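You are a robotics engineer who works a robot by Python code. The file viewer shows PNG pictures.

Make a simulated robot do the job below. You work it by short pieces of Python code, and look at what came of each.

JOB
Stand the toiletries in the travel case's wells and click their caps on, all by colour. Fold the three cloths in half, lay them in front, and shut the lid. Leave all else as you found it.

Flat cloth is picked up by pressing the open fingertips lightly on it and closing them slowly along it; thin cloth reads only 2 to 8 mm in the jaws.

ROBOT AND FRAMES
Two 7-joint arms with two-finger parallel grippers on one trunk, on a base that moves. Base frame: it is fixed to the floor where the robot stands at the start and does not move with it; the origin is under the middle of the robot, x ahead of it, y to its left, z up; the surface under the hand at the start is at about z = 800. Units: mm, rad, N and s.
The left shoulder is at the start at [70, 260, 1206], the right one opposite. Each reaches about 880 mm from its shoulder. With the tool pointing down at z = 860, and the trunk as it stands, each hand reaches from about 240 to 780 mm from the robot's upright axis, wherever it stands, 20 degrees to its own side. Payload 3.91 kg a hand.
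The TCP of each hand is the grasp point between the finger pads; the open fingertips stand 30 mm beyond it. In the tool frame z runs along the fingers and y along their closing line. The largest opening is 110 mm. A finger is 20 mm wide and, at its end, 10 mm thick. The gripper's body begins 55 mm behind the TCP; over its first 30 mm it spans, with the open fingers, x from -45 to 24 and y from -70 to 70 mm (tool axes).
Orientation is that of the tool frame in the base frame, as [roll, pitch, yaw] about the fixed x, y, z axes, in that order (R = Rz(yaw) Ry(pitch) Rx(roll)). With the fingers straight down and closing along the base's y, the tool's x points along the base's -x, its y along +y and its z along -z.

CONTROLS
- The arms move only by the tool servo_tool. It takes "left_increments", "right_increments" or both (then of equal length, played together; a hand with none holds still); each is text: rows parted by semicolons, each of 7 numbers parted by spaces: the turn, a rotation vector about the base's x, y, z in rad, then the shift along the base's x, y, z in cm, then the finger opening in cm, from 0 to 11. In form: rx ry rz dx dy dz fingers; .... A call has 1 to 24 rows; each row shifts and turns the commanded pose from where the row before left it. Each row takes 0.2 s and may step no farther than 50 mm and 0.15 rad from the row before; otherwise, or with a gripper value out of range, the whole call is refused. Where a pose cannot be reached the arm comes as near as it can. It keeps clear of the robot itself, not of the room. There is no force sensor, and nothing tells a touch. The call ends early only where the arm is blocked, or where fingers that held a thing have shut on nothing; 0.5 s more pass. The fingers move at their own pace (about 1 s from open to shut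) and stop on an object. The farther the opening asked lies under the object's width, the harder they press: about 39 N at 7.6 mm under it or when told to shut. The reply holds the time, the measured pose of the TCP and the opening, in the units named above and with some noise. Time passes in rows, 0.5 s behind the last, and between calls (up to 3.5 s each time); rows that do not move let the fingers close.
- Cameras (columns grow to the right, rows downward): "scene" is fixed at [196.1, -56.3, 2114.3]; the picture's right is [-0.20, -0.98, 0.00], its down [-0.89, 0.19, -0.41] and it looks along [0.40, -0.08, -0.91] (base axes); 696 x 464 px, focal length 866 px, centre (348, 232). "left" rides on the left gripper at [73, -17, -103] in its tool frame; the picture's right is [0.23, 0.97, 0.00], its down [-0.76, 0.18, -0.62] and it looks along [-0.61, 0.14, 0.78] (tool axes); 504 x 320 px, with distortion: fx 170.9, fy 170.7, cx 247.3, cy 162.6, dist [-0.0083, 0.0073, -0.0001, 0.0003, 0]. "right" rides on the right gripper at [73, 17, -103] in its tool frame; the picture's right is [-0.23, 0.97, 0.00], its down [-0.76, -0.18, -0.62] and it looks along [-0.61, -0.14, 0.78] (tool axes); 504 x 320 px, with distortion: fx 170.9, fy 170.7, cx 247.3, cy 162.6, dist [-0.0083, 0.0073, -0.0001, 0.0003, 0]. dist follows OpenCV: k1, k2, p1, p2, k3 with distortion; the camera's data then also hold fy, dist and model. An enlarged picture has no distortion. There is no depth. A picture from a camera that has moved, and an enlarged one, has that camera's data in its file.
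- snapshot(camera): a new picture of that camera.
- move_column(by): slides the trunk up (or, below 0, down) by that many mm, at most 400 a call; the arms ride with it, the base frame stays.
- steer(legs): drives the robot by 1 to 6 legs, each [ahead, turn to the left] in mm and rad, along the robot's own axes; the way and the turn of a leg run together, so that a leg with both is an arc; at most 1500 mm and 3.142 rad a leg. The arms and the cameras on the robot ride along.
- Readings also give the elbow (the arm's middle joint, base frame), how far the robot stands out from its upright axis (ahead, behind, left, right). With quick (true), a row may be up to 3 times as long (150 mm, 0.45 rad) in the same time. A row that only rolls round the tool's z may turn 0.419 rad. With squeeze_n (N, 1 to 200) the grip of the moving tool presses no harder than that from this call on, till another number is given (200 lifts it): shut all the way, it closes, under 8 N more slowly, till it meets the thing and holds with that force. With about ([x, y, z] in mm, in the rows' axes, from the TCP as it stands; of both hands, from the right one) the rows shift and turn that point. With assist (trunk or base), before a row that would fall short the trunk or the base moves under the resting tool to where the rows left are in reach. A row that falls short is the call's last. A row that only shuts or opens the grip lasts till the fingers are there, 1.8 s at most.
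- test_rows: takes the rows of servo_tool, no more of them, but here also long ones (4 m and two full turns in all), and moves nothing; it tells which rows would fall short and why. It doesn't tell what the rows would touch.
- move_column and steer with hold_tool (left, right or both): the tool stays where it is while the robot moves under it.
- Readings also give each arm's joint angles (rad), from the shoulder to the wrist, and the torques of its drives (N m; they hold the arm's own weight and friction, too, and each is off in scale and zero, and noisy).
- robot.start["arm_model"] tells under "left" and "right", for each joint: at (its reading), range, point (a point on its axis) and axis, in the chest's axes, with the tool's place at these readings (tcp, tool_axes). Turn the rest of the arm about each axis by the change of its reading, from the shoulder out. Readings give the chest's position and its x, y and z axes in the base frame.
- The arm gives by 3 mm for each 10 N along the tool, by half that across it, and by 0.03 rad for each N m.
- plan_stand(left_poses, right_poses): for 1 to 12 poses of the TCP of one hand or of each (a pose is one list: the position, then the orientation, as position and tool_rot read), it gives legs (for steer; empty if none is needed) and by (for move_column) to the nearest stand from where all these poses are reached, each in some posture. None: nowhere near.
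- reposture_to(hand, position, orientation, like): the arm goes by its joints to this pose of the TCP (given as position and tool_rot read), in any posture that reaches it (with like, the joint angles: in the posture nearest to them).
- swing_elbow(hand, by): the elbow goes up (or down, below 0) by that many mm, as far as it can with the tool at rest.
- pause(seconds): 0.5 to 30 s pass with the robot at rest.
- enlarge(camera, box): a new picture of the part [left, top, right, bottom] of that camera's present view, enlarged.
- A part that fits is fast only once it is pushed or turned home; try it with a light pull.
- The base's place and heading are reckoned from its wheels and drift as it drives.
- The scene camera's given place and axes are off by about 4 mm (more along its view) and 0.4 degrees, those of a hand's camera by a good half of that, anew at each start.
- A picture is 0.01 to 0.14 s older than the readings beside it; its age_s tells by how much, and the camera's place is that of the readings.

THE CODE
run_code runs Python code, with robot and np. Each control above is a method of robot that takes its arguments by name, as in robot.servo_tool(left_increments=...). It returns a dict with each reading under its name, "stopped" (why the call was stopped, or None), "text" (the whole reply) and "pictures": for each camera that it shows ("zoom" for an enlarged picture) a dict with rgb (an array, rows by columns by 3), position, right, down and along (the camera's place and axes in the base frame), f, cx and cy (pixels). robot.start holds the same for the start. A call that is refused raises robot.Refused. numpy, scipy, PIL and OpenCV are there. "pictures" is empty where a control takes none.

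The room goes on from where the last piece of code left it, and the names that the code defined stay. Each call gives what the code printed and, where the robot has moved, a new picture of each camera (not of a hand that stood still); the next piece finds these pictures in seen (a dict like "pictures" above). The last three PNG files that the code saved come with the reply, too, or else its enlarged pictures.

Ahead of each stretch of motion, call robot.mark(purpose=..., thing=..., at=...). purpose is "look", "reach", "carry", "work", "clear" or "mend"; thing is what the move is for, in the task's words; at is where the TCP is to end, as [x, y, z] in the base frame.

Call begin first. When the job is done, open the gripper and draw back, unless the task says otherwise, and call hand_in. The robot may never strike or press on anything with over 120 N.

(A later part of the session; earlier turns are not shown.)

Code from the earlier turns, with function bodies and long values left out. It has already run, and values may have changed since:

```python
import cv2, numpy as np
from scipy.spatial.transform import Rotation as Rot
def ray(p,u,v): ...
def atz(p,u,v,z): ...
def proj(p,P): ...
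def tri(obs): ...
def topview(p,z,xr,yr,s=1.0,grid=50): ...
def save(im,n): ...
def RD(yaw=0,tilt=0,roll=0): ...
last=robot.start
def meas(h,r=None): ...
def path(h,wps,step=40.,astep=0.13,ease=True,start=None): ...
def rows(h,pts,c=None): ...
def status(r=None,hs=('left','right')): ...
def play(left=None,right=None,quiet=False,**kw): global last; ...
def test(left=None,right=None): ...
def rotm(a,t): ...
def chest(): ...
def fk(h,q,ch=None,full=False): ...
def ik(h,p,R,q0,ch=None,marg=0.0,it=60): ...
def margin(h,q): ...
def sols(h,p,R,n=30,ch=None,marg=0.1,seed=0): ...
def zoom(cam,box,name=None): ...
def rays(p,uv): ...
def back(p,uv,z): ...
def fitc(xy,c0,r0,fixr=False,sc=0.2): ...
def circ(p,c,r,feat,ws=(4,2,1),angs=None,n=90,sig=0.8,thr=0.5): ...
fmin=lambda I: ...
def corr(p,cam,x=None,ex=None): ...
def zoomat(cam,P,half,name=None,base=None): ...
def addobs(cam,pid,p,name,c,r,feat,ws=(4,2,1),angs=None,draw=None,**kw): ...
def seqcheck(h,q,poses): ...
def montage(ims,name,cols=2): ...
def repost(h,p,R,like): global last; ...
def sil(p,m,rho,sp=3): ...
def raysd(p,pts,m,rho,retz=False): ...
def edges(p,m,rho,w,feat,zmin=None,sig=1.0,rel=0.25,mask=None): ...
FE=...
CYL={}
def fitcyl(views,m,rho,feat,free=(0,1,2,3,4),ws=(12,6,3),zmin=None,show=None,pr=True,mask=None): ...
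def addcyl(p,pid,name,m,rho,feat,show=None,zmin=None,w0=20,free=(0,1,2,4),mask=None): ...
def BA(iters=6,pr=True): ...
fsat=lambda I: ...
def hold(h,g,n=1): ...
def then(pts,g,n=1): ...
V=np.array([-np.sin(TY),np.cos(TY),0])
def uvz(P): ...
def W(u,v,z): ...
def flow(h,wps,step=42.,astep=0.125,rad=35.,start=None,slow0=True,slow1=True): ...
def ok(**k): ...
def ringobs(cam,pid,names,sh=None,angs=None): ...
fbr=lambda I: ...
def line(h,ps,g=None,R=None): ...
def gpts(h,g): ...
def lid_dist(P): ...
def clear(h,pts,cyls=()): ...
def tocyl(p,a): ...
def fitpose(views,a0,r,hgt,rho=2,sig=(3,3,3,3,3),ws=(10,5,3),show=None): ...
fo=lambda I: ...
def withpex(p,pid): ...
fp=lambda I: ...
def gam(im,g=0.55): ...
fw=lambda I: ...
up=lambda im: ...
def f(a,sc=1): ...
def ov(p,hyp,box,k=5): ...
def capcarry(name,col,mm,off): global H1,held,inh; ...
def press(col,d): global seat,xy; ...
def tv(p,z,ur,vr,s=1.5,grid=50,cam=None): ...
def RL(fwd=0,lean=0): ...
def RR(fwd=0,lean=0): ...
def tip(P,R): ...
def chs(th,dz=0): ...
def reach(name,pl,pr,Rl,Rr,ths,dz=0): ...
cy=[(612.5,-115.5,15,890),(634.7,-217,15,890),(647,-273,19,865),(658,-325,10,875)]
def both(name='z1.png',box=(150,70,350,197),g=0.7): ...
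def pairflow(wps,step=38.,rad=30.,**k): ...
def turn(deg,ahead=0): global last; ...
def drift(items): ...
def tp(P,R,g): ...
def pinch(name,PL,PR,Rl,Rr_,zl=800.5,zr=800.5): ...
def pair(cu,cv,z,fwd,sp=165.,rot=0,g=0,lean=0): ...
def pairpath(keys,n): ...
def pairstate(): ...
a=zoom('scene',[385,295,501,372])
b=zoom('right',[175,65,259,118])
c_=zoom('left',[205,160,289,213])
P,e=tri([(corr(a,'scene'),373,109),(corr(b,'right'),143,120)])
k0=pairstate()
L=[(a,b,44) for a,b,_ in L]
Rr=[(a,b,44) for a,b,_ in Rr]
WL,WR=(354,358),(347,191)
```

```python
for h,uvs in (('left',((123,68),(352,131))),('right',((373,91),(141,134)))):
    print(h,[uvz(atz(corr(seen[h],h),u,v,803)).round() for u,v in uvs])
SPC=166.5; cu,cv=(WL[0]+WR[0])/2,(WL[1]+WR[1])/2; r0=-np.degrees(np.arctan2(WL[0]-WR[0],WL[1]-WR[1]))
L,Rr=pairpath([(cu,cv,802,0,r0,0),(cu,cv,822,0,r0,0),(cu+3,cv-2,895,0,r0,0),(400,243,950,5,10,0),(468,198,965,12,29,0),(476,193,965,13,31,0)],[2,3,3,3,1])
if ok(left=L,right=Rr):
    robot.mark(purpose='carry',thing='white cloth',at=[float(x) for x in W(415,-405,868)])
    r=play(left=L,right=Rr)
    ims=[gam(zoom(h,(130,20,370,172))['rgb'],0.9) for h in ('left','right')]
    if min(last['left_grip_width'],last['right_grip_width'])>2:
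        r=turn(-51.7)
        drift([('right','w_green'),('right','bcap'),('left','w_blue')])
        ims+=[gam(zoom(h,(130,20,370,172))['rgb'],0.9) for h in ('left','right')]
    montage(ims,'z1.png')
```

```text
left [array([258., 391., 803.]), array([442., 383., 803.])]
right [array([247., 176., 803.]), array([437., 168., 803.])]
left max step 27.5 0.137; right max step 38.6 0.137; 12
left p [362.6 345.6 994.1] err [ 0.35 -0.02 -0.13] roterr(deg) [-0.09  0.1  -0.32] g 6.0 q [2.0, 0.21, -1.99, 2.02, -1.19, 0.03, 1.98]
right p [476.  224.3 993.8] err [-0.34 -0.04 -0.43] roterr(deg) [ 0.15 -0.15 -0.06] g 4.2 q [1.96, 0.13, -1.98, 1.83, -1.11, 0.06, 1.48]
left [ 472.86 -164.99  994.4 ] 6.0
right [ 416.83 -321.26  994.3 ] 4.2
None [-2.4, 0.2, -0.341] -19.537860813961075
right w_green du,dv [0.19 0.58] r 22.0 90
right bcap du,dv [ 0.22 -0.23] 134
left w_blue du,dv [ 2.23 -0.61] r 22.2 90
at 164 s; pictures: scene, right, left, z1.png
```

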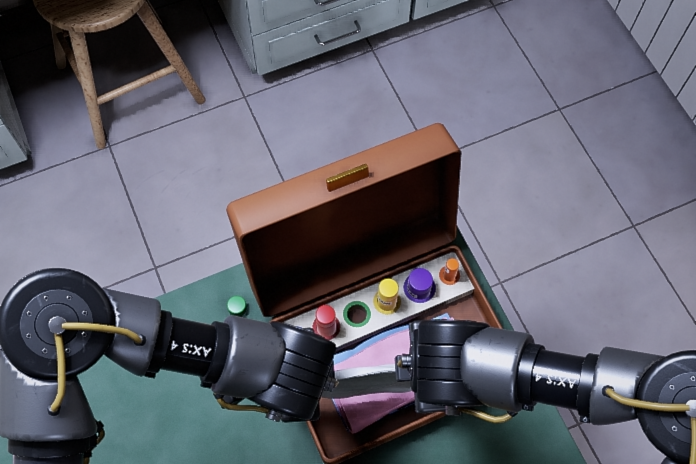

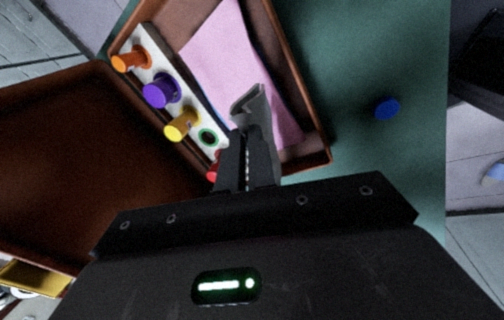

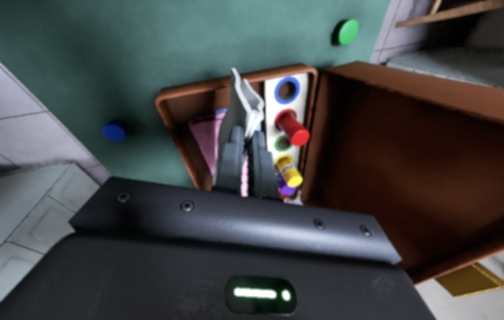

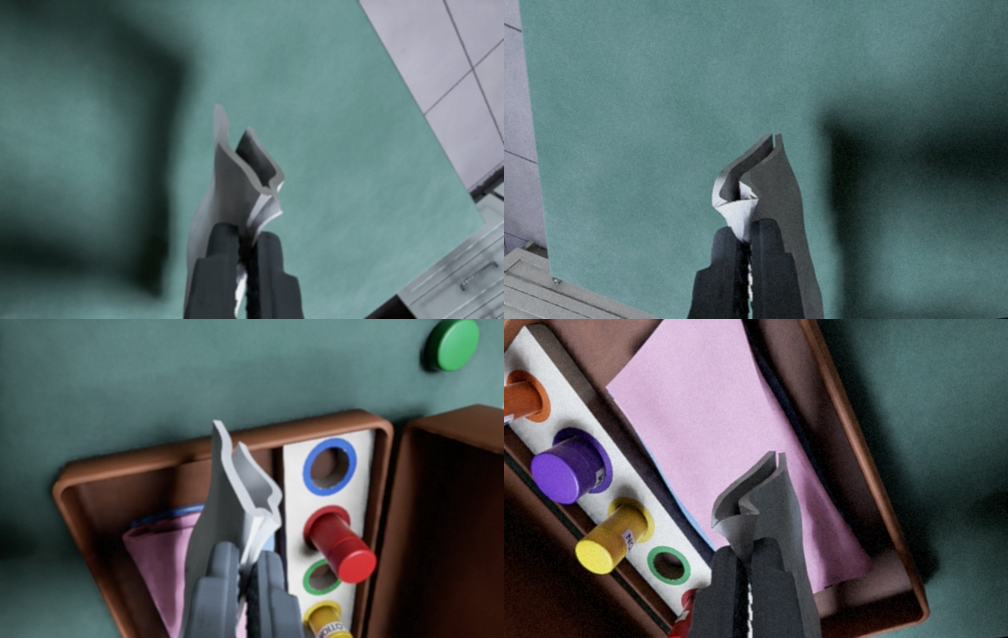

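```python
k0=pairstate(); print(np.round(k0,1))
L,Rr=pairpath([k0,(500,-305,963,22,-5,0),(524,-321,951,25,0,0),(526,-321,938,25,0,0)],[4,2,2])
lay=[pair(u,-321,z+15,25,sp=SPC) for u,z in ((524,912),(516,904),(503,896),(488,887),(472,877),(457,864),(444,851),(434,839),(428,831),(426,828))]
L2_=[a[0] for a in lay]; R2_=[a[1] for a in lay]
clear('left',[(a,b,6) for a,b,_ in L+L2_],cy); clear('right',[(a,b,6) for a,b,_ in Rr+R2_],cy)
if ok(left=L+L2_,right=Rr+R2_):
    r=play(left=L+L2_,right=Rr+R2_)
    both(box=(130,20,430,210),g=0.9)
```

```text
[ 451.2 -245.4  965.1   12.9  -19.7    0. ]
left max step 17.2 0.084; right max step 26.6 0.083; 8
least clearance [ 86.  45.  98. 155. 210.] at rows [ 8  9  9 10  9]
least clearance [ 86. 146.  59.  64.  71.] at rows [ 8  9  9 10  9]
left p [ 453.6 -144.6  869.9] err [-0.76  0.04 -0.29] roterr(deg) [-0.18  0.3  -0.44] g 6.0 q [1.76, -0.26, -2.16, 1.74, -1.27, -0.18, 2.54]
right p [ 489.5 -306.9  870.3] err [-0.18  0.45  0.11] roterr(deg) [-0.18  0.3  -0.34] g 4.2 q [1.72, 0.38, -2.17, 1.83, -0.72, -0.32, 0.81]
at 168 s; pictures: scene, right, left, z1.png
```

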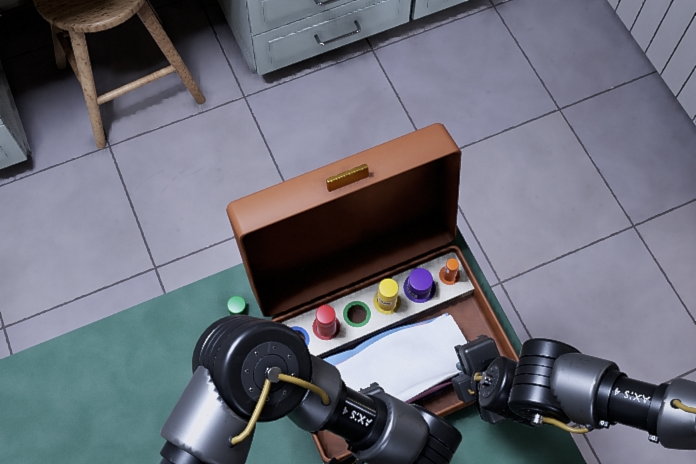

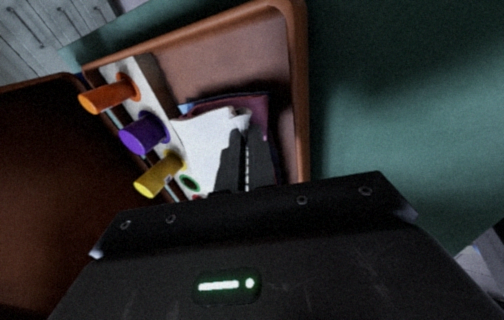

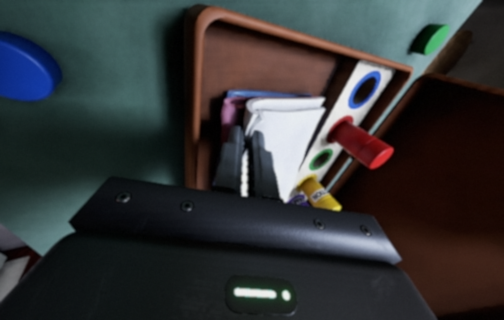

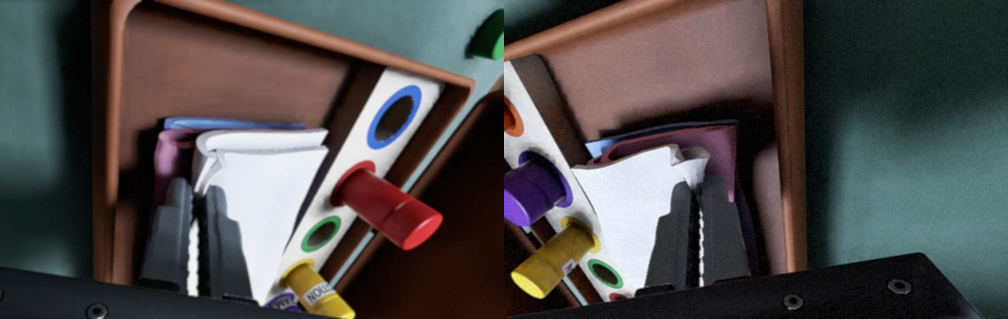

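```python
a=zoom('scene',[385,295,501,372]); b=zoom('right',[165,88,249,141]); c_=zoom('left',[235,85,345,155])
montage([a['rgb'],cv2.resize(gam(b['rgb'],0.5),None,fx=1.38,fy=1.38)],'z1.png',2); save(gam(c_['rgb'],1.2),'z2.png')
```

```text
at 168 s; pictures: z1.png, z2.png
```

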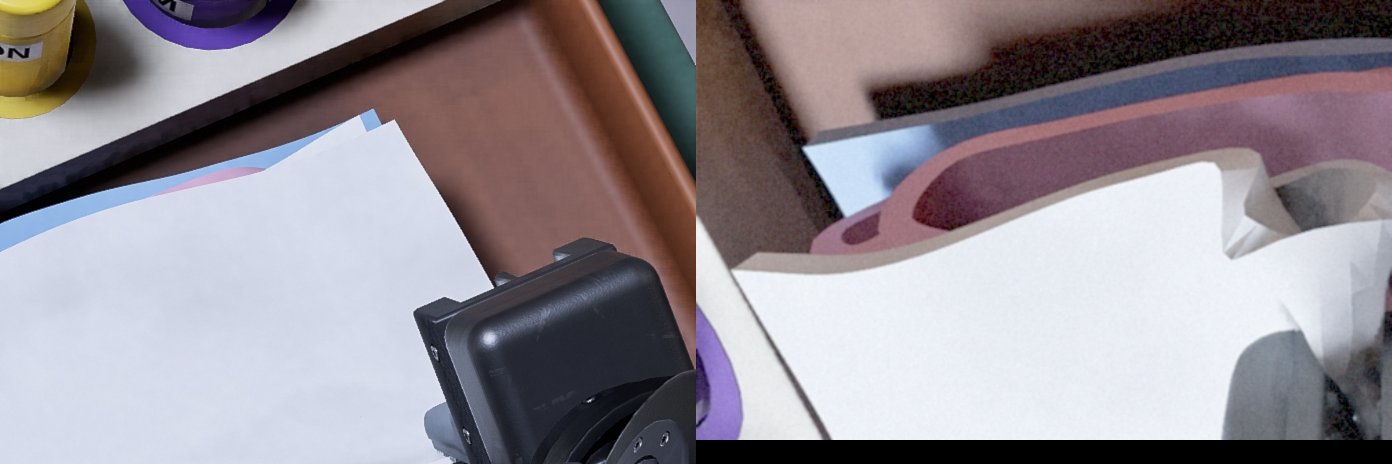

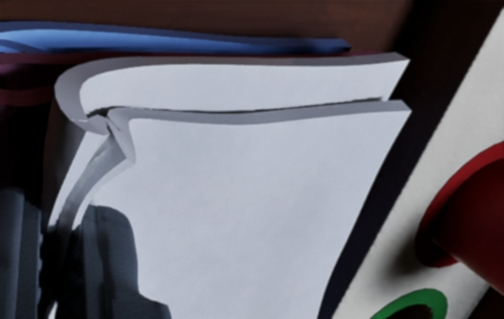

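```python
qb=corr(b,'right')
def atv(p,x,y,v):
    o,d=ray(p,x,y); return uvz(o+d*(v-o@V)/(d@V))
for n,(x,y) in dict(blue_corner=(108,148),pink_low_apex=(116,245),pink_top_apex=(186,222),pink_top_flat=(330,125),pink_top_flat2=(600,85),white_corner=(38,268),white_mid=(330,215)).items():
    print(n,[atv(qb,x/1.38,y/1.38,v).round().tolist() for v in (-422,-428)])
P,e=tri([(corr(a,'scene'),395,120),(qb,38/1.38,268/1.38)]); print('white top corner',uvz(P),e)
qa=corr(a,'scene')
for n,(x,y,z) in dict(pink_last=(263,168,826),pink_first=(155,194,826)).items(): print(n,uvz(atz(qa,x,y,z)))
save(gam(zoom('right',[170,85,290,161])['rgb'],0.45),'z1.png')
```

```text
blue_corner [[538.0, -422.0, 804.0], [518.0, -428.0, 820.0]]
pink_low_apex [[504.0, -422.0, 838.0], [488.0, -428.0, 851.0]]
pink_top_apex [[497.0, -422.0, 832.0], [481.0, -428.0, 846.0]]
pink_top_flat [[495.0, -422.0, 802.0], [480.0, -428.0, 819.0]]
pink_top_flat2 [[454.0, -422.0, 796.0], [443.0, -428.0, 814.0]]
white_corner [[513.0, -422.0, 844.0], [495.0, -428.0, 856.0]]
white_mid [[473.0, -422.0, 832.0], [460.0, -428.0, 846.0]]
white top corner [ 508.05 -423.76  846.96] [0.22 0.22]
pink_last [ 515.74 -391.99  826.  ]
pink_first [ 520.69 -363.22  826.  ]
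at 168 s; pictures: z1.png
```

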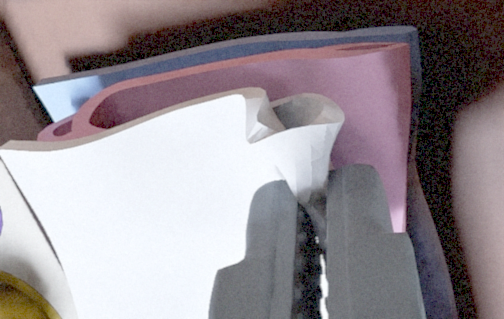

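```python
robot.mark(purpose='clear',thing='white cloth',at=[float(x) for x in W(385,-405,975)])
rel=[pair(u,-321,z+15,25,g=g,sp=SPC) for u,z,g in ((427,829,22),(426,831,22),(423,836,22),(417,847,22),(409,864,22),(401,888,22),(397,915,30),(396,935,44))]
L=[a[0] for a in rel]; Rr=[a[1] for a in rel]
if ok(left=L,right=Rr):
    r=play(left=L,right=Rr)
    zl2=zoom('left',[180,50,420,202]); zr_=zoom('right',[130,55,350,195])
    save(np.vstack([tv(zl2,838,(370,560),(-490,-155),2.2,cam='left'),tv(zr_,838,(370,560),(-490,-155),2.2,cam='right')]),'z1.png')
    montage([gam(zoom('left',[205,55,325,131])['rgb'],1.4),gam(zoom('right',[185,58,285,122])['rgb'],1.0)],'z2.png')
```

```text
left p [ 424.5 -150.7  977.1] err [-0.54  0.3  -0.09] roterr(deg) [-0.02  0.1   0.02] g 43.8 q [2.03, -0.27, -2.02, 1.9, -1.29, 0.05, 2.65]
right p [ 460.  -313.6  977.6] err [-0.37  0.11  0.41] roterr(deg) [-0.02  0.1   0.17] g 44.1 q [1.95, 0.47, -2.09, 2.04, -0.87, -0.21, 0.95]
at 170 s; pictures: scene, right, left, z1.png, z2.png
```

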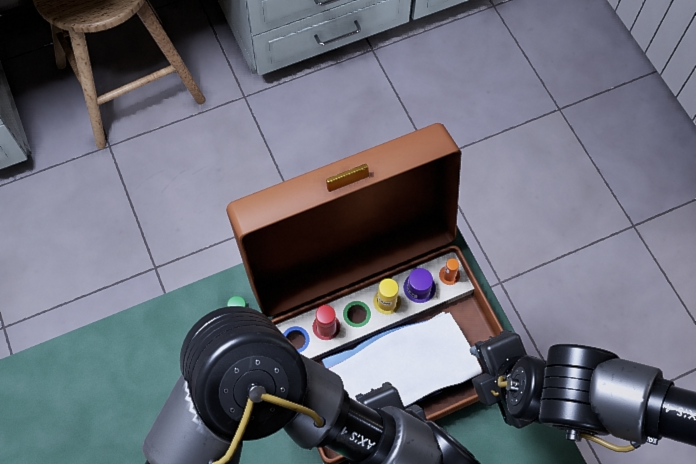

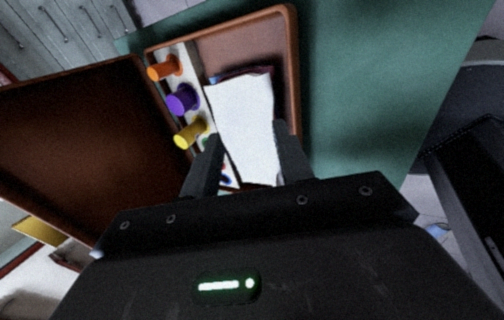

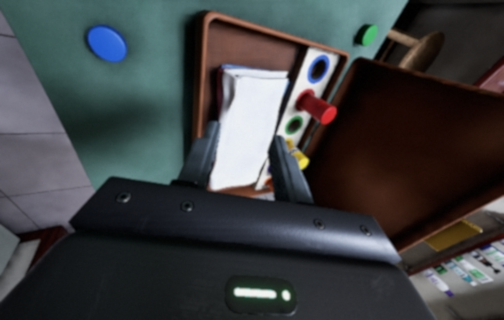

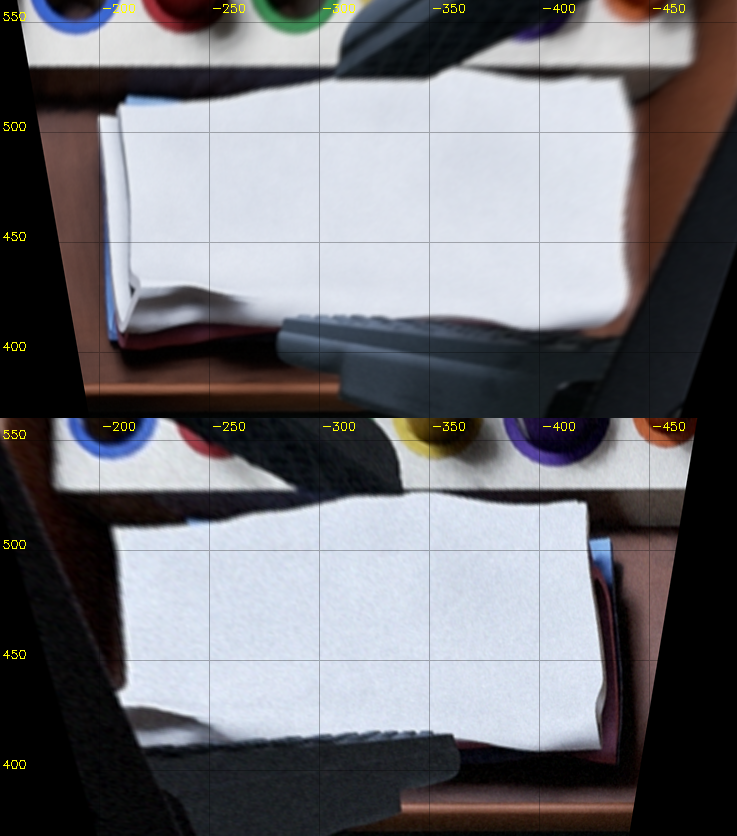

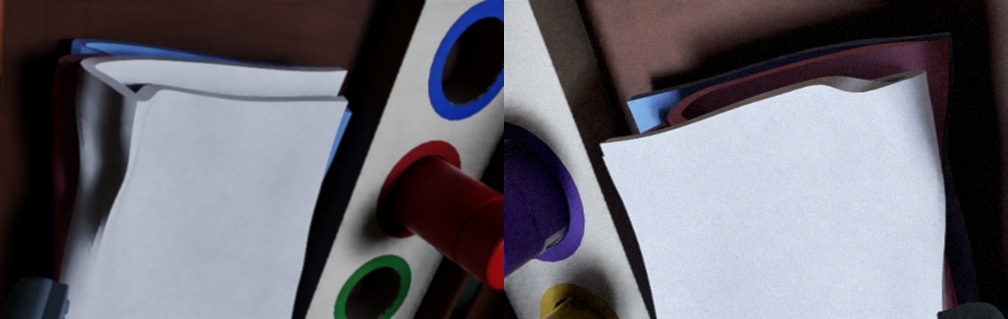

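```python
TS=zoom('scene',[290,140,406,217]); TR=zoom('right',[0,200,84,253]); TL=zoom('left',[412,205,496,258])
montage([TS['rgb'],gam(TR['rgb'],0.6),gam(TL['rgb'],0.6)],'z1.png',2)
HL=zoom('left',[310,35,394,88]); HR=zoom('right',[105,30,189,83]); HS=zoom('scene',[215,275,331,352]); HS2=zoom('scene',[400,205,516,282])
montage([gam(HL['rgb'],0.5),gam(HR['rgb'],0.5),gam(HS['rgb'],0.6),gam(HS2['rgb'],0.6)],'z2.png',2)
```

```text
at 170 s; pictures: z1.png, z2.png
```

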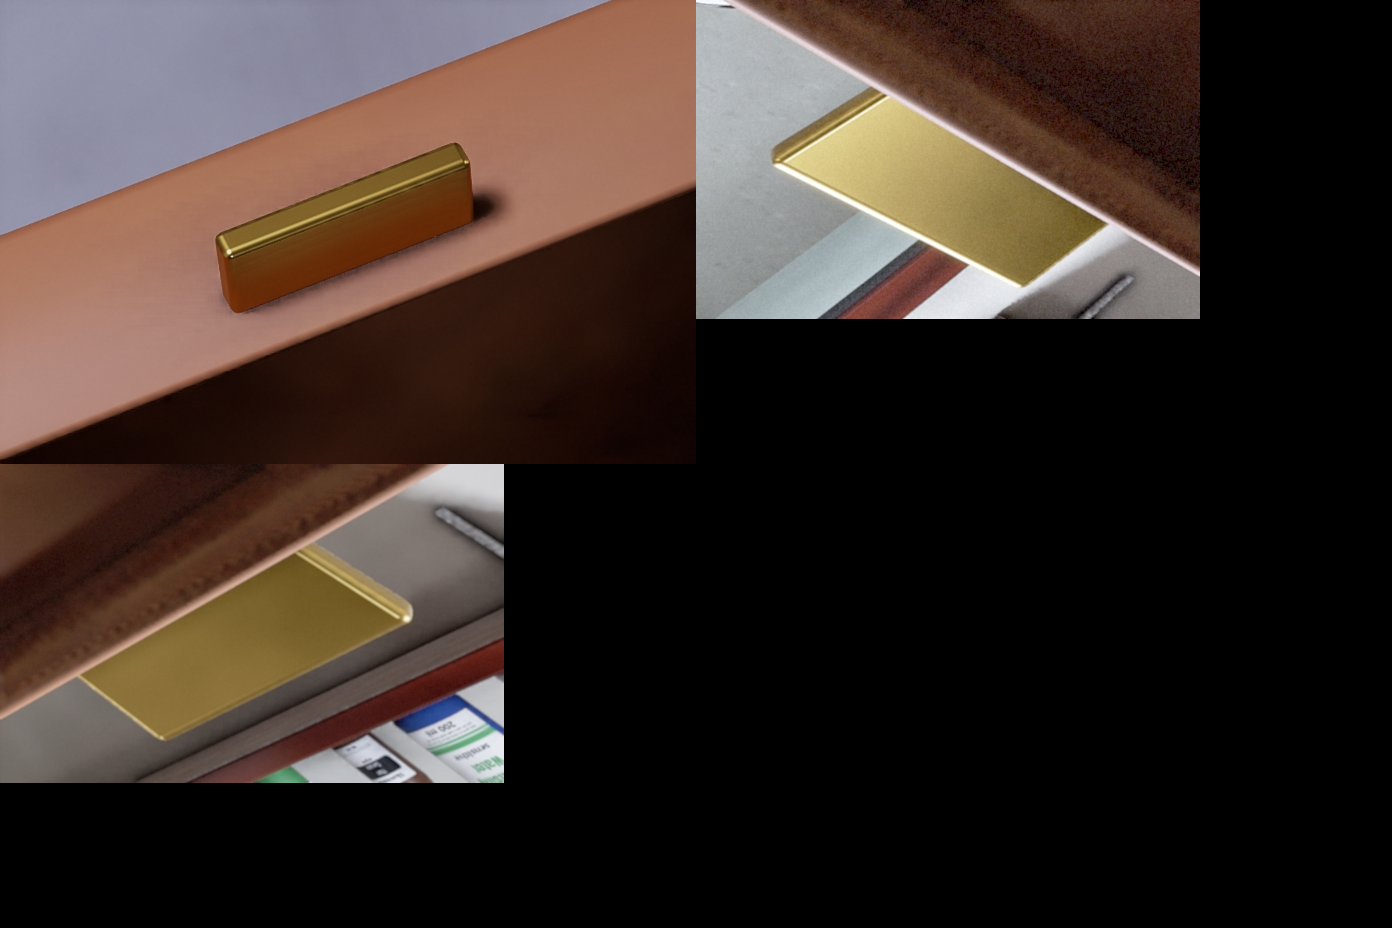

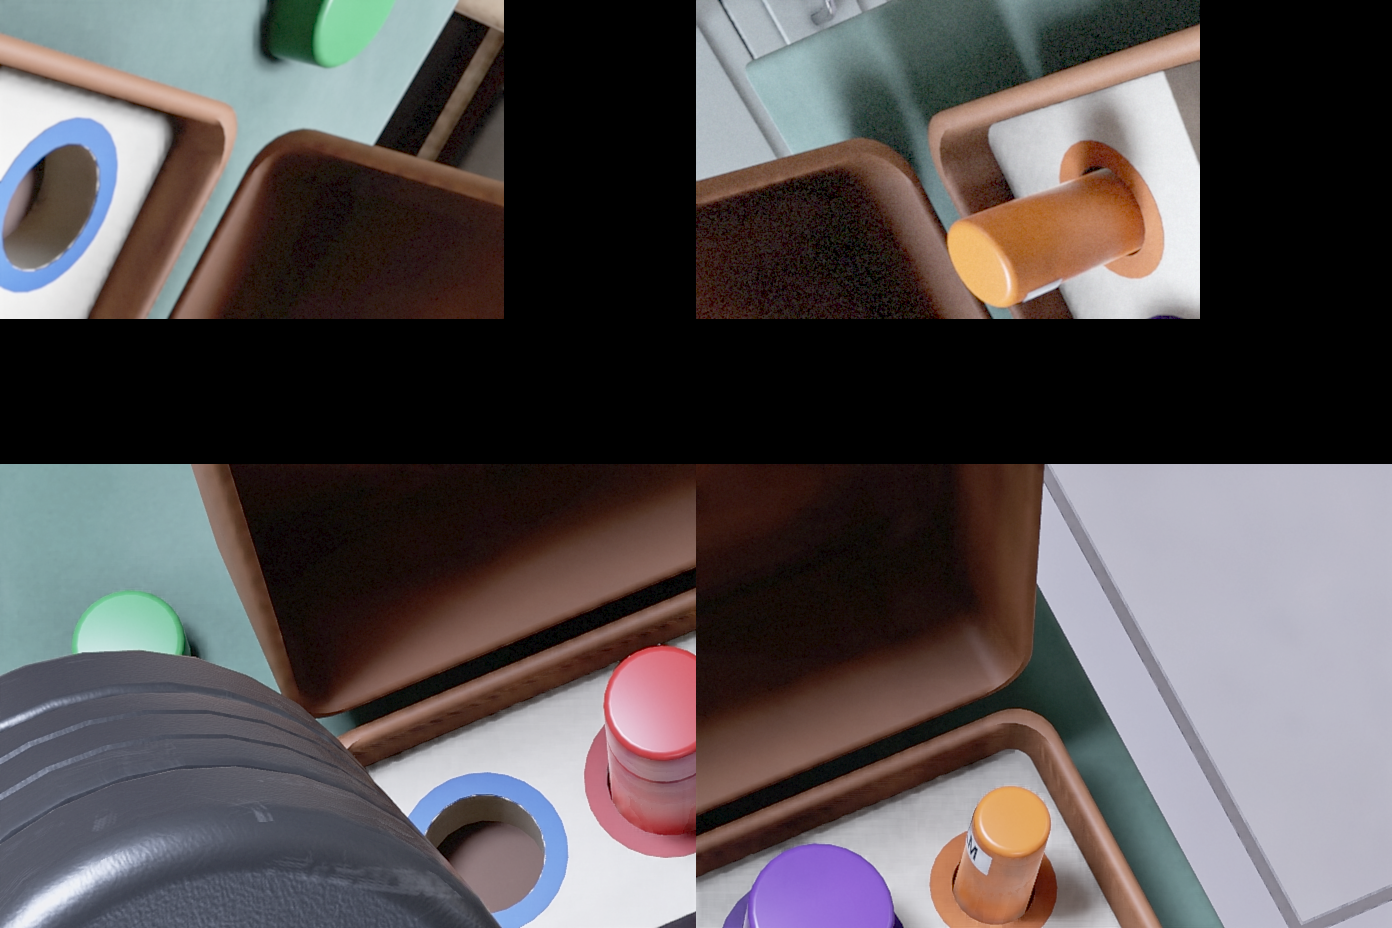

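```python
ts,tr,tl=corr(TS,'scene'),corr(TR,'right'),corr(TL,'left')
for n,o in dict(tab_left=[(ts,229,255),(tl,406,155),(tr,326,285)],tab_right=[(ts,466,164),(tl,163,274),(tr,82,163)]).items():
    P,e=tri(o); print(n,uvz(P),e)
def tri2(obs):
    A=np.zeros((2,2));b=np.zeros(2)
    for p,x,y in obs:
        o,d=ray(p,x,y); o=uvz(o)[[0,2]]; d=uvz(d)[[0,2]]; d/=np.linalg.norm(d); M=np.eye(2)-np.outer(d,d); A+=M;b+=M@o
    return np.linalg.solve(A,b)
print('lid rim front edge',tri2([(ts,350,319),(tr,300,160)]),tri2([(ts,350,319),(tl,250,112)]))
hs,hs2,hl,hr=corr(HS,'scene'),corr(HS2,'scene'),corr(HL,'left'),corr(HR,'right')
print('lid rim rear edge',tri2([(hs,500,186),(hl,205,250)]),tri2([(hs2,150,284),(hr,262,258)]))
print('case rim rear, outer',tri2([(hs,500,207),(hl,190,252)]),tri2([(hs2,150,306),(hr,243,190)]))
print('lid top front edge, tab back edge',[(z,uvz(atz(ts,300,120,z)).round(1)) for z in (1056,1060)],uvz(atz(ts,335,186,1098)))
print('tab foot',uvz(atz(ts,350,268,1066)))
zf=zoom('scene',[380,375,496,452]); fr=zoom('right',[255,40,339,93])
montage([gam(zf['rgb'],0.6),gam(fr['rgb'],0.6)],'z1.png')
```

```text
tab_left [ 674.16 -293.88 1096.43] [0.2  2.08 2.04]
tab_right [ 673.9  -351.07 1096.4 ] [0.35 1.76 1.74]
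lid rim front edge [ 658.06 1076.31] [ 656.63 1079.4 ]
lid rim rear edge [614.58 852.36] [619.01 845.97]
case rim rear, outer [609.44 852.02] [613.67 844.93]
lid top front edge, tab back edge [(1056, array([ 719.6, -330.9, 1056. ])), (1060, array([ 717.5, -330. , 1060. ]))] [ 679.62 -322.07 1098.  ]
tab foot [ 674.72 -323.71 1066.  ]
at 170 s; pictures: z1.png
```

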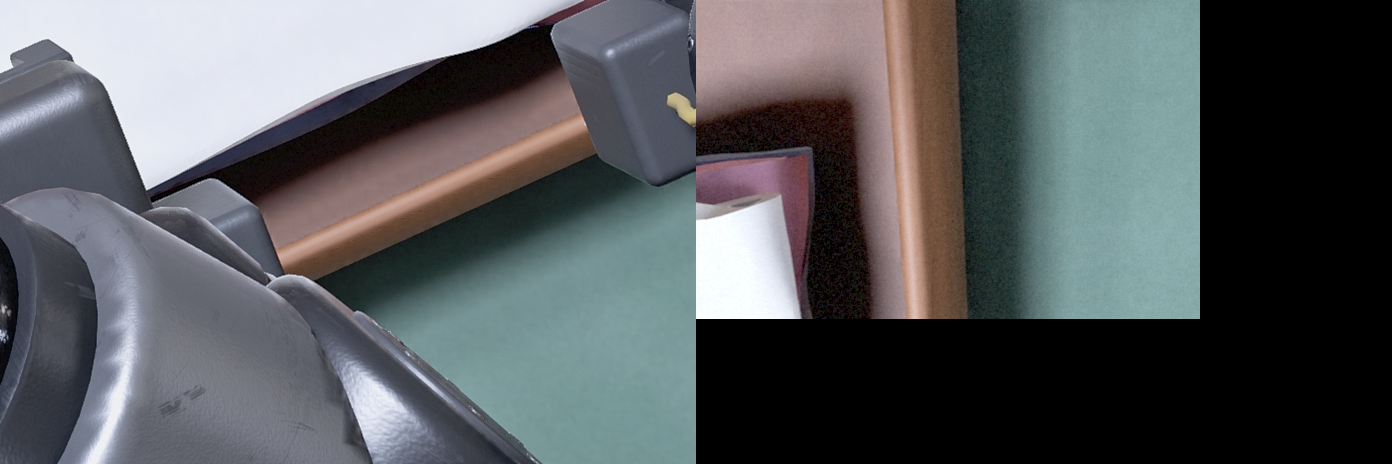

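```python
HU2,HZ2=614.5,846.; PA,PB=250.5,18.; TV=-322.5
def lidpose(ang,t0,t1=80,g=0,back=0.,A=None):
    """ang: lid's opening in degrees (100 open, 0 shut)"""
    a=np.radians(ang); A=A or PA; piv=W(HU2-A*np.cos(a)+PB*np.sin(a),TV,HZ2+A*np.sin(a)+PB*np.cos(a))
    tau=t1+(t0-t1)*np.clip(ang/100,0,1); R=Rot.from_rotvec(-np.radians(tau)*V)*RD(192.25)
    return (piv-(21+back)*R.apply([0,0,1]),R,g)
for t0 in (25,30,35,40):
    pre=lidpose(100,t0,g=84,back=42)
    Rr=flow('right',[(W(470,-375,1085),Rot.from_rotvec(-np.radians(28)*V)*RD(150),84),pre],rad=60)
    arc=[lidpose(a,t0) for a in (100,85,70,55,40,25,10,0)]
    print(t0,len(Rr),uvz(pre[0]))
    if ok(right=Rr+arc): break
Lp=flow('left',[(W(400,-130,1010),RL(15,10),60),(W(410,-10,1010),RL(0,20),80)],rad=40)
print(ok(left=Lp)); clear('right',Rr,cy)
q=np.array(last['right_joint angles'])
for a in (100,70,40,10,0):
    p,R,_=lidpose(a,t0); q,e=ik('right',p,R,q,marg=0.05); pts_=fk('right',q,full=True)[2]; print(a,np.round(q,2).tolist(),round(e,1),'elbow',uvz(pts_[3]).round(),'j5',uvz(pts_[4]).round(),'j6',uvz(pts_[5]).round())
```

```text
25 14 [ 649.1  -322.5  1146.67]
right hand would fall short: row 15 (row 15: the arm would meet the other arm; short by 11.0 mm and 0.0 rad; another posture of the arm reaches the last pose; with assist the robot looks for a place from which the rows are in reach)
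30 14 [ 644.23 -322.5  1144.13]
right hand would fall short: row 19 (row 19: the arm would meet the other arm; short by 4.0 mm and 0.0 rad; another posture of the arm reaches the last pose; with assist the robot looks for a place from which the rows are in reach)
35 15 [ 639.59 -322.5  1141.18]
right hand would fall short: row 20 (row 20: the arm would meet the other arm; short by 6.0 mm and 0.017 rad; another posture of the arm reaches the last pose; with assist the robot looks for a place from which the rows are in reach)
40 15 [ 635.23 -322.5  1137.83]
right hand would fall short: row 20 (row 20: the arm would meet the other arm; short by 6.0 mm and 0.017 rad; another posture of the arm reaches the last pose; with assist the robot looks for a place from which the rows are in reach)
left hand would fall short: row 5, 6, 7 (row 5: joint 3, 4 at its end (1 is at the shoulder); short by 22.0 mm and 0.052 rad; the last pose is in reach with the trunk moved by -150.0 mm; with assist the robot looks for a place from which the rows are in reach)
False
least clearance [ 41. 190. 148. 156. 162.] at rows [14  3  1  0  0]
100 [2.07, -0.2, -2.39, 1.05, -0.45, 0.3, -0.52] 0.0 elbow [ 256. -353. 1359.] j5 [ 477. -311. 1295.] j6 [ 540. -322. 1251.]
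70 [2.25, 0.08, -2.36, 1.86, -0.36, -0.38, -0.4] 0.0 elbow [ 180. -429. 1425.] j5 [ 339. -334. 1282.] j6 [ 379. -322. 1217.]
40 [1.98, 0.34, -2.37, 2.31, -0.11, -1.08, -0.83] 0.0 elbow [ 158. -529. 1329.] j5 [ 232. -373. 1171.] j6 [ 245. -322. 1113.]
10 [1.57, 0.05, -2.52, 2.26, -1.23, -1.91, 0.41] 0.0 elbow [ 243. -460. 1177.] j5 [ 207. -293. 1017.] j6 [ 166. -322.  958.]
0 [1.44, 0.05, -2.52, 2.14, -1.28, -1.96, 0.44] 15.1 elbow [ 238. -456. 1129.] j5 [ 208. -286.  971.] j6 [ 164. -315.  915.]
at 170 s; pictures: scene
```

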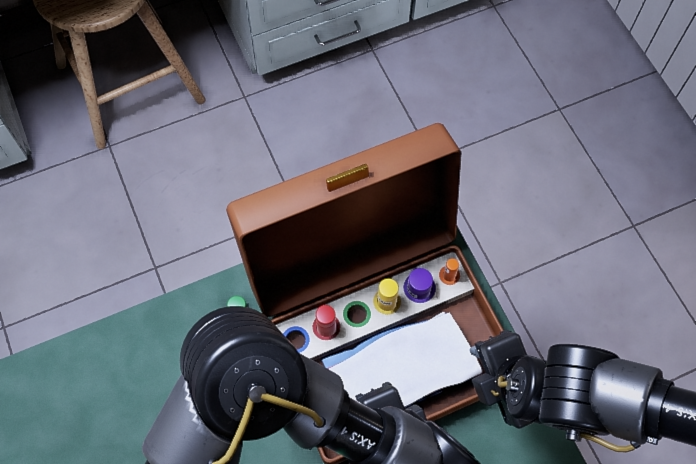

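```python
Lp=flow('left',[(W(440,-140,1000),RL(12,3),60),(W(510,-10,1000),RL(0,12),80)],rad=40)
def padto(x,n): return x+[x[-1]]*(n-len(x))
for t0,t1 in ((25,62),(25,55),(30,55),(30,45)):
    pre=lidpose(100,t0,t1,g=84,back=42)
    Rr=flow('right',[(W(470,-385,1085),Rot.from_rotvec(-np.radians(26)*V)*RD(150),84),pre],rad=60)
    arc=[lidpose(a,t0,t1) for a in (100,85,70,55,40,25,10,0,-3)]
    print(t0,t1,len(Rr),len(Lp))
    if ok(right=Rr+arc,left=padto(Lp,len(Rr+arc))): print('ok'); break
clear('right',Rr,cy); clear('left',Lp,cy)
q=np.array(last['right_joint angles'])
for a in (100,70,40,10,0):
    p,R,_=lidpose(a,t0,t1); q,e=ik('right',p,R,q,marg=0.05); pts_=fk('right',q,full=True)[2]; print(a,np.round(q,2).tolist(),round(e,1),'elbow',uvz(pts_[3]).round(),'j5',uvz(pts_[4]).round(),'j6',uvz(pts_[5]).round())
```

```text
25 62 14 8
ok
least clearance [ 46. 192. 148. 156. 162.] at rows [12  2  0  0  0]
least clearance [125. 136. 179. 225. 269.] at rows [5 1 0 0 0]
100 [1.99, -0.35, -2.52, 0.64, -0.56, 0.79, -0.61] 6.7 elbow [ 280. -306. 1323.] j5 [ 514. -295. 1308.] j6 [ 578. -326. 1278.]
70 [2.29, 0.01, -2.36, 1.67, -0.46, 0.07, -0.37] 0.0 elbow [ 187. -400. 1437.] j5 [ 372. -321. 1318.] j6 [ 421. -322. 1258.]
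40 [2.23, 0.16, -2.42, 2.23, -0.39, -0.63, -0.34] 0.0 elbow [ 168. -456. 1417.] j5 [ 263. -338. 1238.] j6 [ 279. -322. 1164.]
10 [1.33, 0.63, -2.14, 2.33, 0.45, -1.16, -1.88] 0.0 elbow [  79. -591. 1110.] j5 [ 153. -390. 1016.] j6 [ 191. -322. 1018.]
0 [1.02, 0.64, -2.07, 2.25, 0.88, -1.0, -2.41] 0.0 elbow [  42. -571. 1025.] j5 [ 118. -366.  940.] j6 [ 178. -322.  963.]
at 170 s; pictures: scene
```

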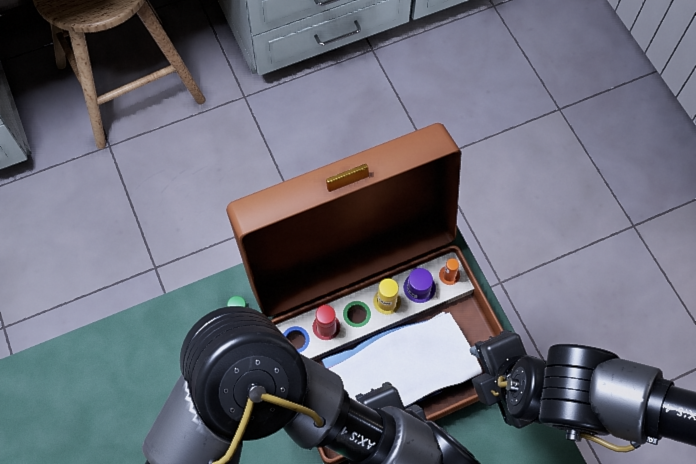

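```python
t0,t1=30,62
pre=lidpose(100,t0,t1,g=84,back=42)
Rr=flow('right',[(W(470,-385,1085),Rot.from_rotvec(-np.radians(27)*V)*RD(150),84),pre],rad=60)
arc=[lidpose(a,t0,t1) for a in (100,85,70,55,40,25,10,0,-3)]
if ok(right=Rr+arc,left=padto(Lp,len(Rr+arc))):
    robot.mark(purpose='reach',thing="the case's lid, by its tab",at=[float(x) for x in arc[0][0]])
    r=play(right=Rr,left=Lp)
    z=zoomat('right',W(678,TV,1090),50); q=corr(z,'right'); im=z['rgb'].copy()
    a=np.radians(100)
    for A in (235,258.5):
        for B in (14,22):
            for v in (-30,30):
                x,y=proj(q,W(HU2-A*np.cos(a)+B*np.sin(a),TV+v,HZ2+A*np.sin(a)+B*np.cos(a))); cv2.drawMarker(im,(int(x),int(y)),(0,255,255) if A>240 else (255,0,0),cv2.MARKER_CROSS,8,1)
    save(im,'z1.png')
```

```text
left p [500.4  98.8 999.8] err [-0.11  0.36 -0.2 ] roterr(deg) [-0.09  0.   -0.15] g 79.8 q [2.07, 0.82, -2.08, 2.28, -1.06, 0.09, 1.98]
right p [ 697.7 -177.9 1143.7] err [-0.28  0.57 -0.43] roterr(deg) [ 0.08 -0.01  0.11] g 84.3 q [2.07, -0.23, -2.24, 0.83, -0.77, 0.56, -0.75]
at 173 s; pictures: scene, right, left, z1.png
```

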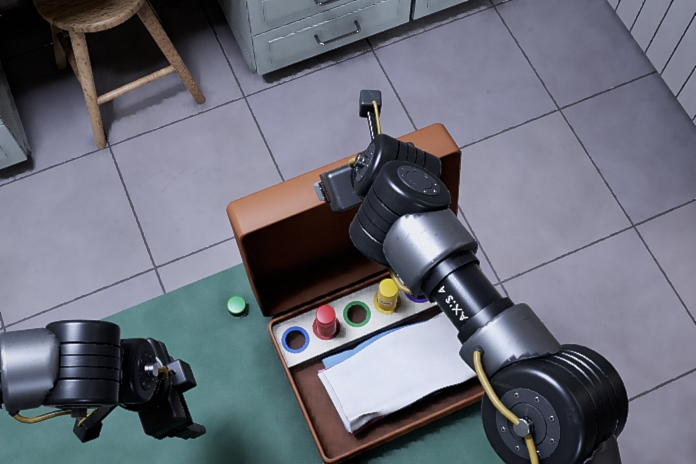

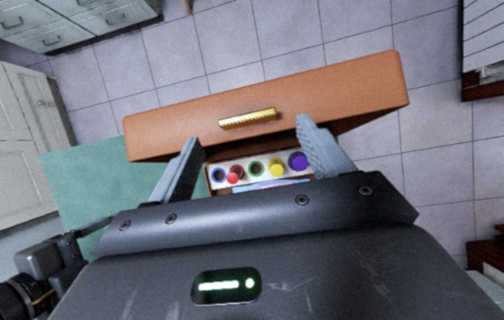

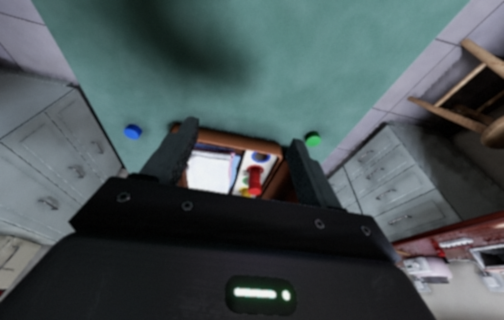

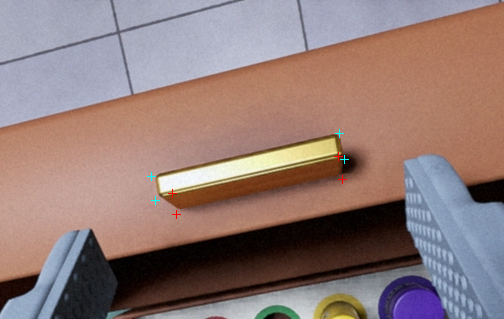

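```python
TV=-323.; PB=18.5
pts=[lidpose(100,t0,t1,g=80,back=b_) for b_ in (28,14,4,0)]
r=play(right=then(pts,0),squeeze_n=20)
save(zoom('right',[160,80,340,194])['rgb'],'z1.png')
```

```text
right p [ 719.5 -173.2 1107.1] err [ 0.41  1.2  -0.57] roterr(deg) [-0.13 -0.23  0.02] g 60.0 q [1.96, -0.31, -2.31, 0.67, -0.73, 0.59, -0.77]
at 176 s; pictures: scene, right, z1.png
```

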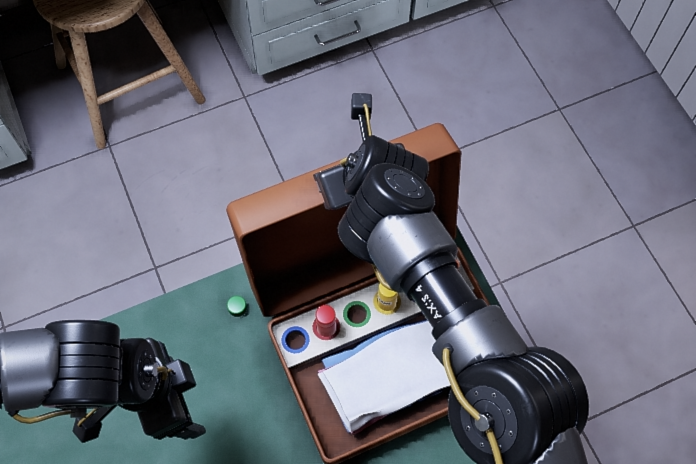

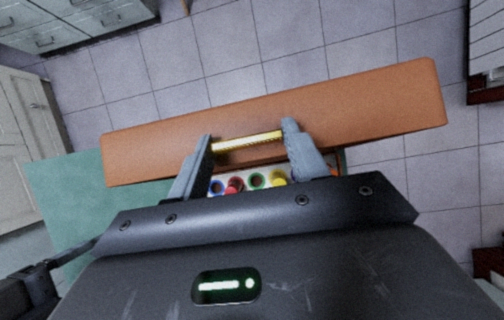

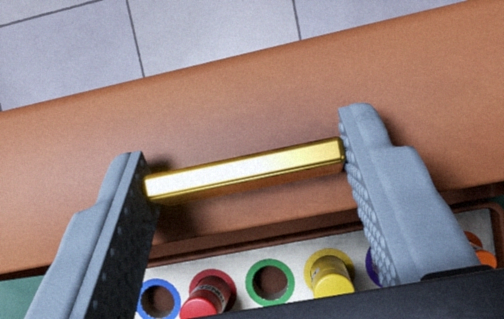

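```python
TV=-322.3
robot.mark(purpose='work',thing="the case's lid",at=[float(x) for x in lidpose(0,t0,t1)[0]])
r=play(right=[lidpose(a,t0,t1) for a in (98,94,88,81,74,67,60,53,47,43,41)])
print(last['right_joint torques'])
save(zoom('right',[160,80,340,194])['rgb'],'z1.png')
```

```text
right p [ 480.7 -225.5 1038.4] err [ 0.16 -0.03  0.28] roterr(deg) [ 0.13 -0.32  0.02] g 60.0 q [2.05, 0.31, -2.14, 2.23, -0.69, -0.69, -0.39]
[12.27, -0.35, 5.82, -1.54, 1.04, -0.4, -0.2]
at 179 s; pictures: scene, right, z1.png
```

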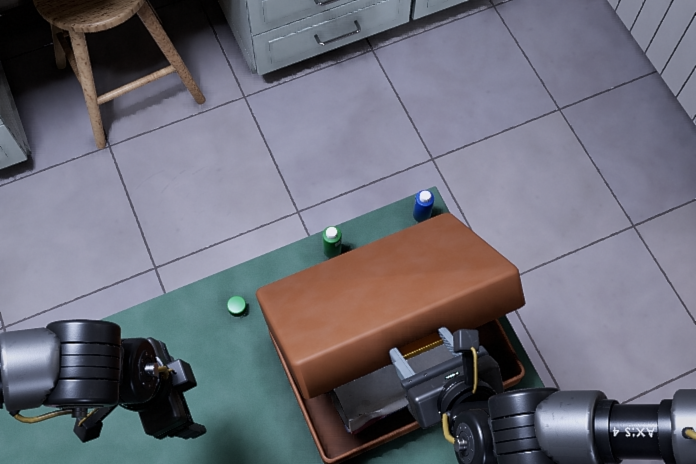

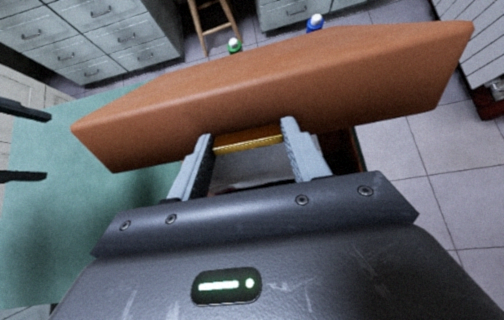

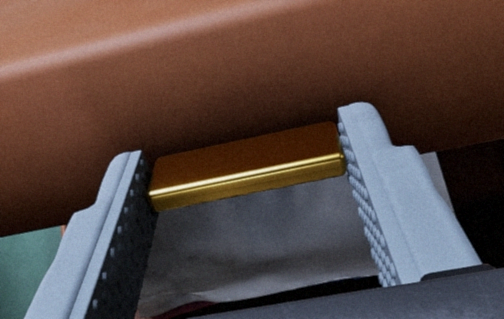

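```python
SG=zoomat('scene',W(705,-275,840),50); SB=zoomat('scene',W(705,-465,840),50)
print(uvz(atz(corr(seen['scene'],'scene'),331,233,874)),uvz(atz(corr(seen['scene'],'scene'),425,197,874)))
SG=zoom('scene',[274,205,390,282]); SB=zoom('scene',[366,170,482,247]); SG['cam']=SB['cam']='scene'
sh=[]
g0=atz(corr(seen['scene'],'scene'),331.5,233.5,874); b0=atz(corr(seen['scene'],'scene'),425.5,197,874)
mg=addcyl(SG,'S','grn',[g0[0],g0[1],15,798,864.2],2,FE['green'],sh,w0=10,free=(0,1))
mb=addcyl(SB,'S','blu',[b0[0],b0[1],15,798,864.2],2,FE['blue'],sh,w0=10,free=(0,1))
print(uvz(np.r_[mg[:2],0]),uvz(np.r_[mb[:2],0]))
montage(sh,'z1.png')
```

```text
[ 698.25 -305.29  874.  ] [ 695.71 -468.39  874.  ]
scene S grn [ 749.36 -151.82   15.    798.    864.2 ] [(118, 0.06)]
scene S blu [ 782.55 -311.96   15.    798.    864.2 ] [(128, 0.06)]
[ 700.08 -307.36    0.  ] [ 698.55 -470.89    0.  ]
at 179 s; pictures: z1.png
```

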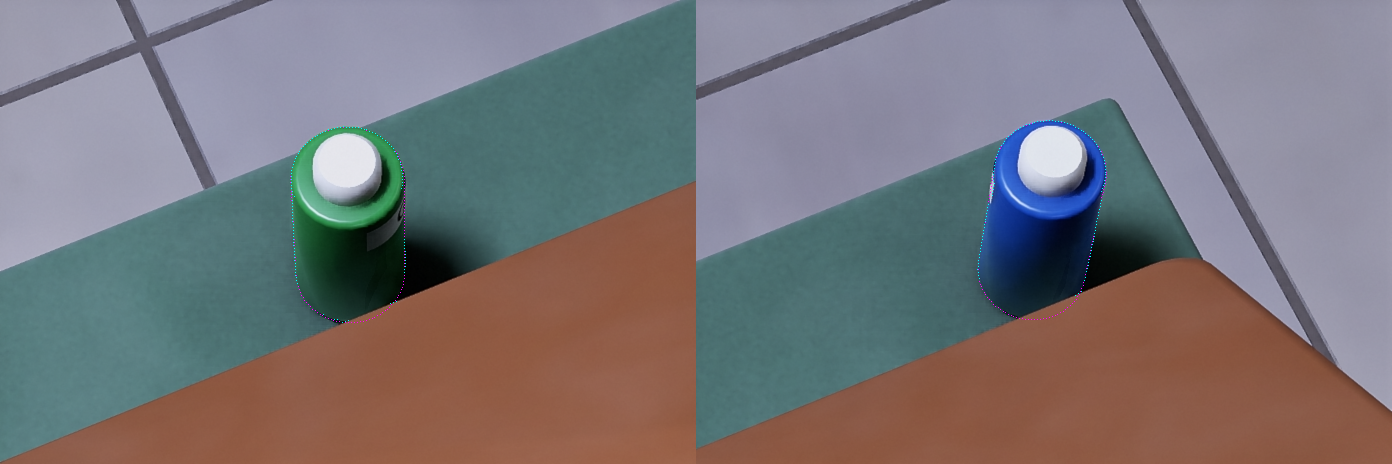

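```python
robot.mark(purpose='mend',thing="the case's lid, lowered to reach the green and blue bottles behind it",at=[float(x) for x in lidpose(1,t0,t1)[0]])
pts=[lidpose(a,t0,t1) for a in (39,34,27,20,14,9,5,2.5,1.2)]
if ok(right=pts):
    r=play(right=pts); print(last['right_joint torques'])
    montage([zoom('right',[160,80,340,194])['rgb'],gam(zoom('left',[150,100,330,214])['rgb'],0.7)],'z1.png')
```

```text
right p [ 406.2 -238.9  878.2] err [-0.27  2.66 -1.52] roterr(deg) [ 0.   -0.21 -0.13] g 60.0 q [0.75, 0.69, -1.65, 2.26, 0.59, -1.01, -2.46]
[9.13, 7.73, 5.31, 4.8, 1.39, -0.19, -0.09]
at 181 s; pictures: scene, right, z1.png
```

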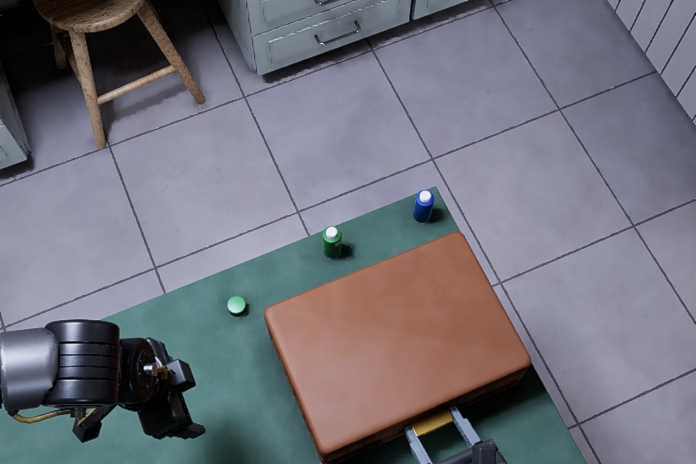

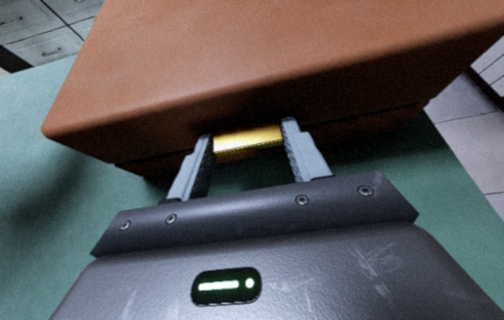

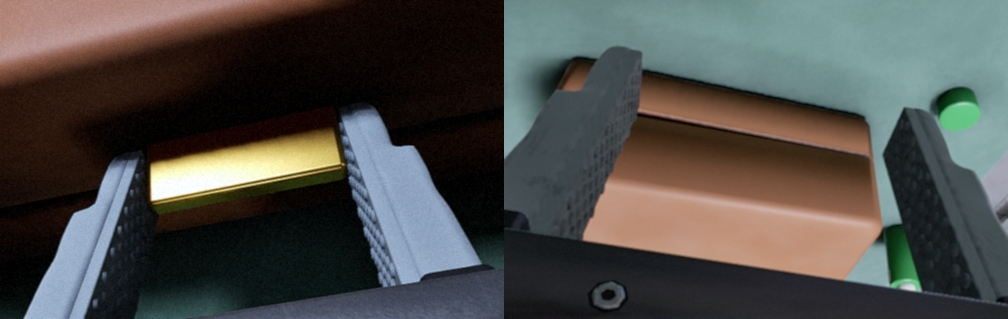

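```python
def RT(tau,head=0): return Rot.from_euler('z',head,degrees=True)*Rot.from_rotvec(-np.radians(tau)*V)*RD(192.25)
Rb=RT(26,-12); Rg=RT(24,-3)
def grip_at(m,R,zc=857,zt=15): return np.r_[m[:2],zc]-zt*R.apply([0,0,1])
for n,m_,R in (('blue',mb,Rb),('green',mg,Rg),('gcap',CYL['gcap'],RT(15,15))):
    for th in (0,3,6):
        q,e=ik('right',grip_at(m_,R,*((857,15) if n!='gcap' else (812,22))),R,np.array([1.6,0.2,-2.0,0.9,-0.9,0.3,-0.8]),chs(th),marg=0.08,it=100); print(n,th,np.round(q,2).tolist(),round(e,1))
pts=then(hold('right',80),80,0)+[lidpose(1.2,t0,t1,g=80,back=14)]
st=dict(p=pts[-1][0],R=pts[-1][1],g=80)
pts+=flow('right',[(W(312,-322,915),RT(56),70),(W(380,-345,1010),RT(35,-8),50)],rad=30,start=st,slow0=False)
if ok(right=pts):
    robot.mark(purpose='reach',thing='blue bottle',at=[float(x) for x in grip_at(mb,Rb)])
    r=play(right=pts)
```

```text
blue 0 [1.56, 0.31, -2.15, 0.75, -0.75, 0.15, -0.94] 0.0
blue 3 [1.58, 0.43, -2.13, 0.88, -0.75, 0.08, -0.91] 0.0
blue 6 [1.59, 0.53, -2.12, 0.98, -0.75, 0.03, -0.89] 0.0
green 0 [1.58, 0.14, -2.1, 0.92, -0.83, 0.04, -0.83] 0.0
green 3 [1.6, 0.24, -2.09, 1.02, -0.83, -0.01, -0.8] 0.0
green 6 [1.61, 0.33, -2.08, 1.12, -0.83, -0.06, -0.77] 0.0
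gcap 0 [1.52, -0.22, -2.19, 0.71, -0.88, 0.26, -0.92] 0.0
gcap 3 [1.54, -0.11, -2.14, 0.84, -0.89, 0.18, -0.89] 0.0
gcap 6 [1.55, -0.02, -2.11, 0.96, -0.9, 0.11, -0.85] 0.0
right p [ 444.4 -255.5 1010.6] err [-0.15  1.02  0.6 ] roterr(deg) [-0.16 -0.13 -0.19] g 50.1 q [2.17, 0.21, -2.29, 2.25, -0.71, -0.46, -0.12]
at 184 s; pictures: scene, right
```

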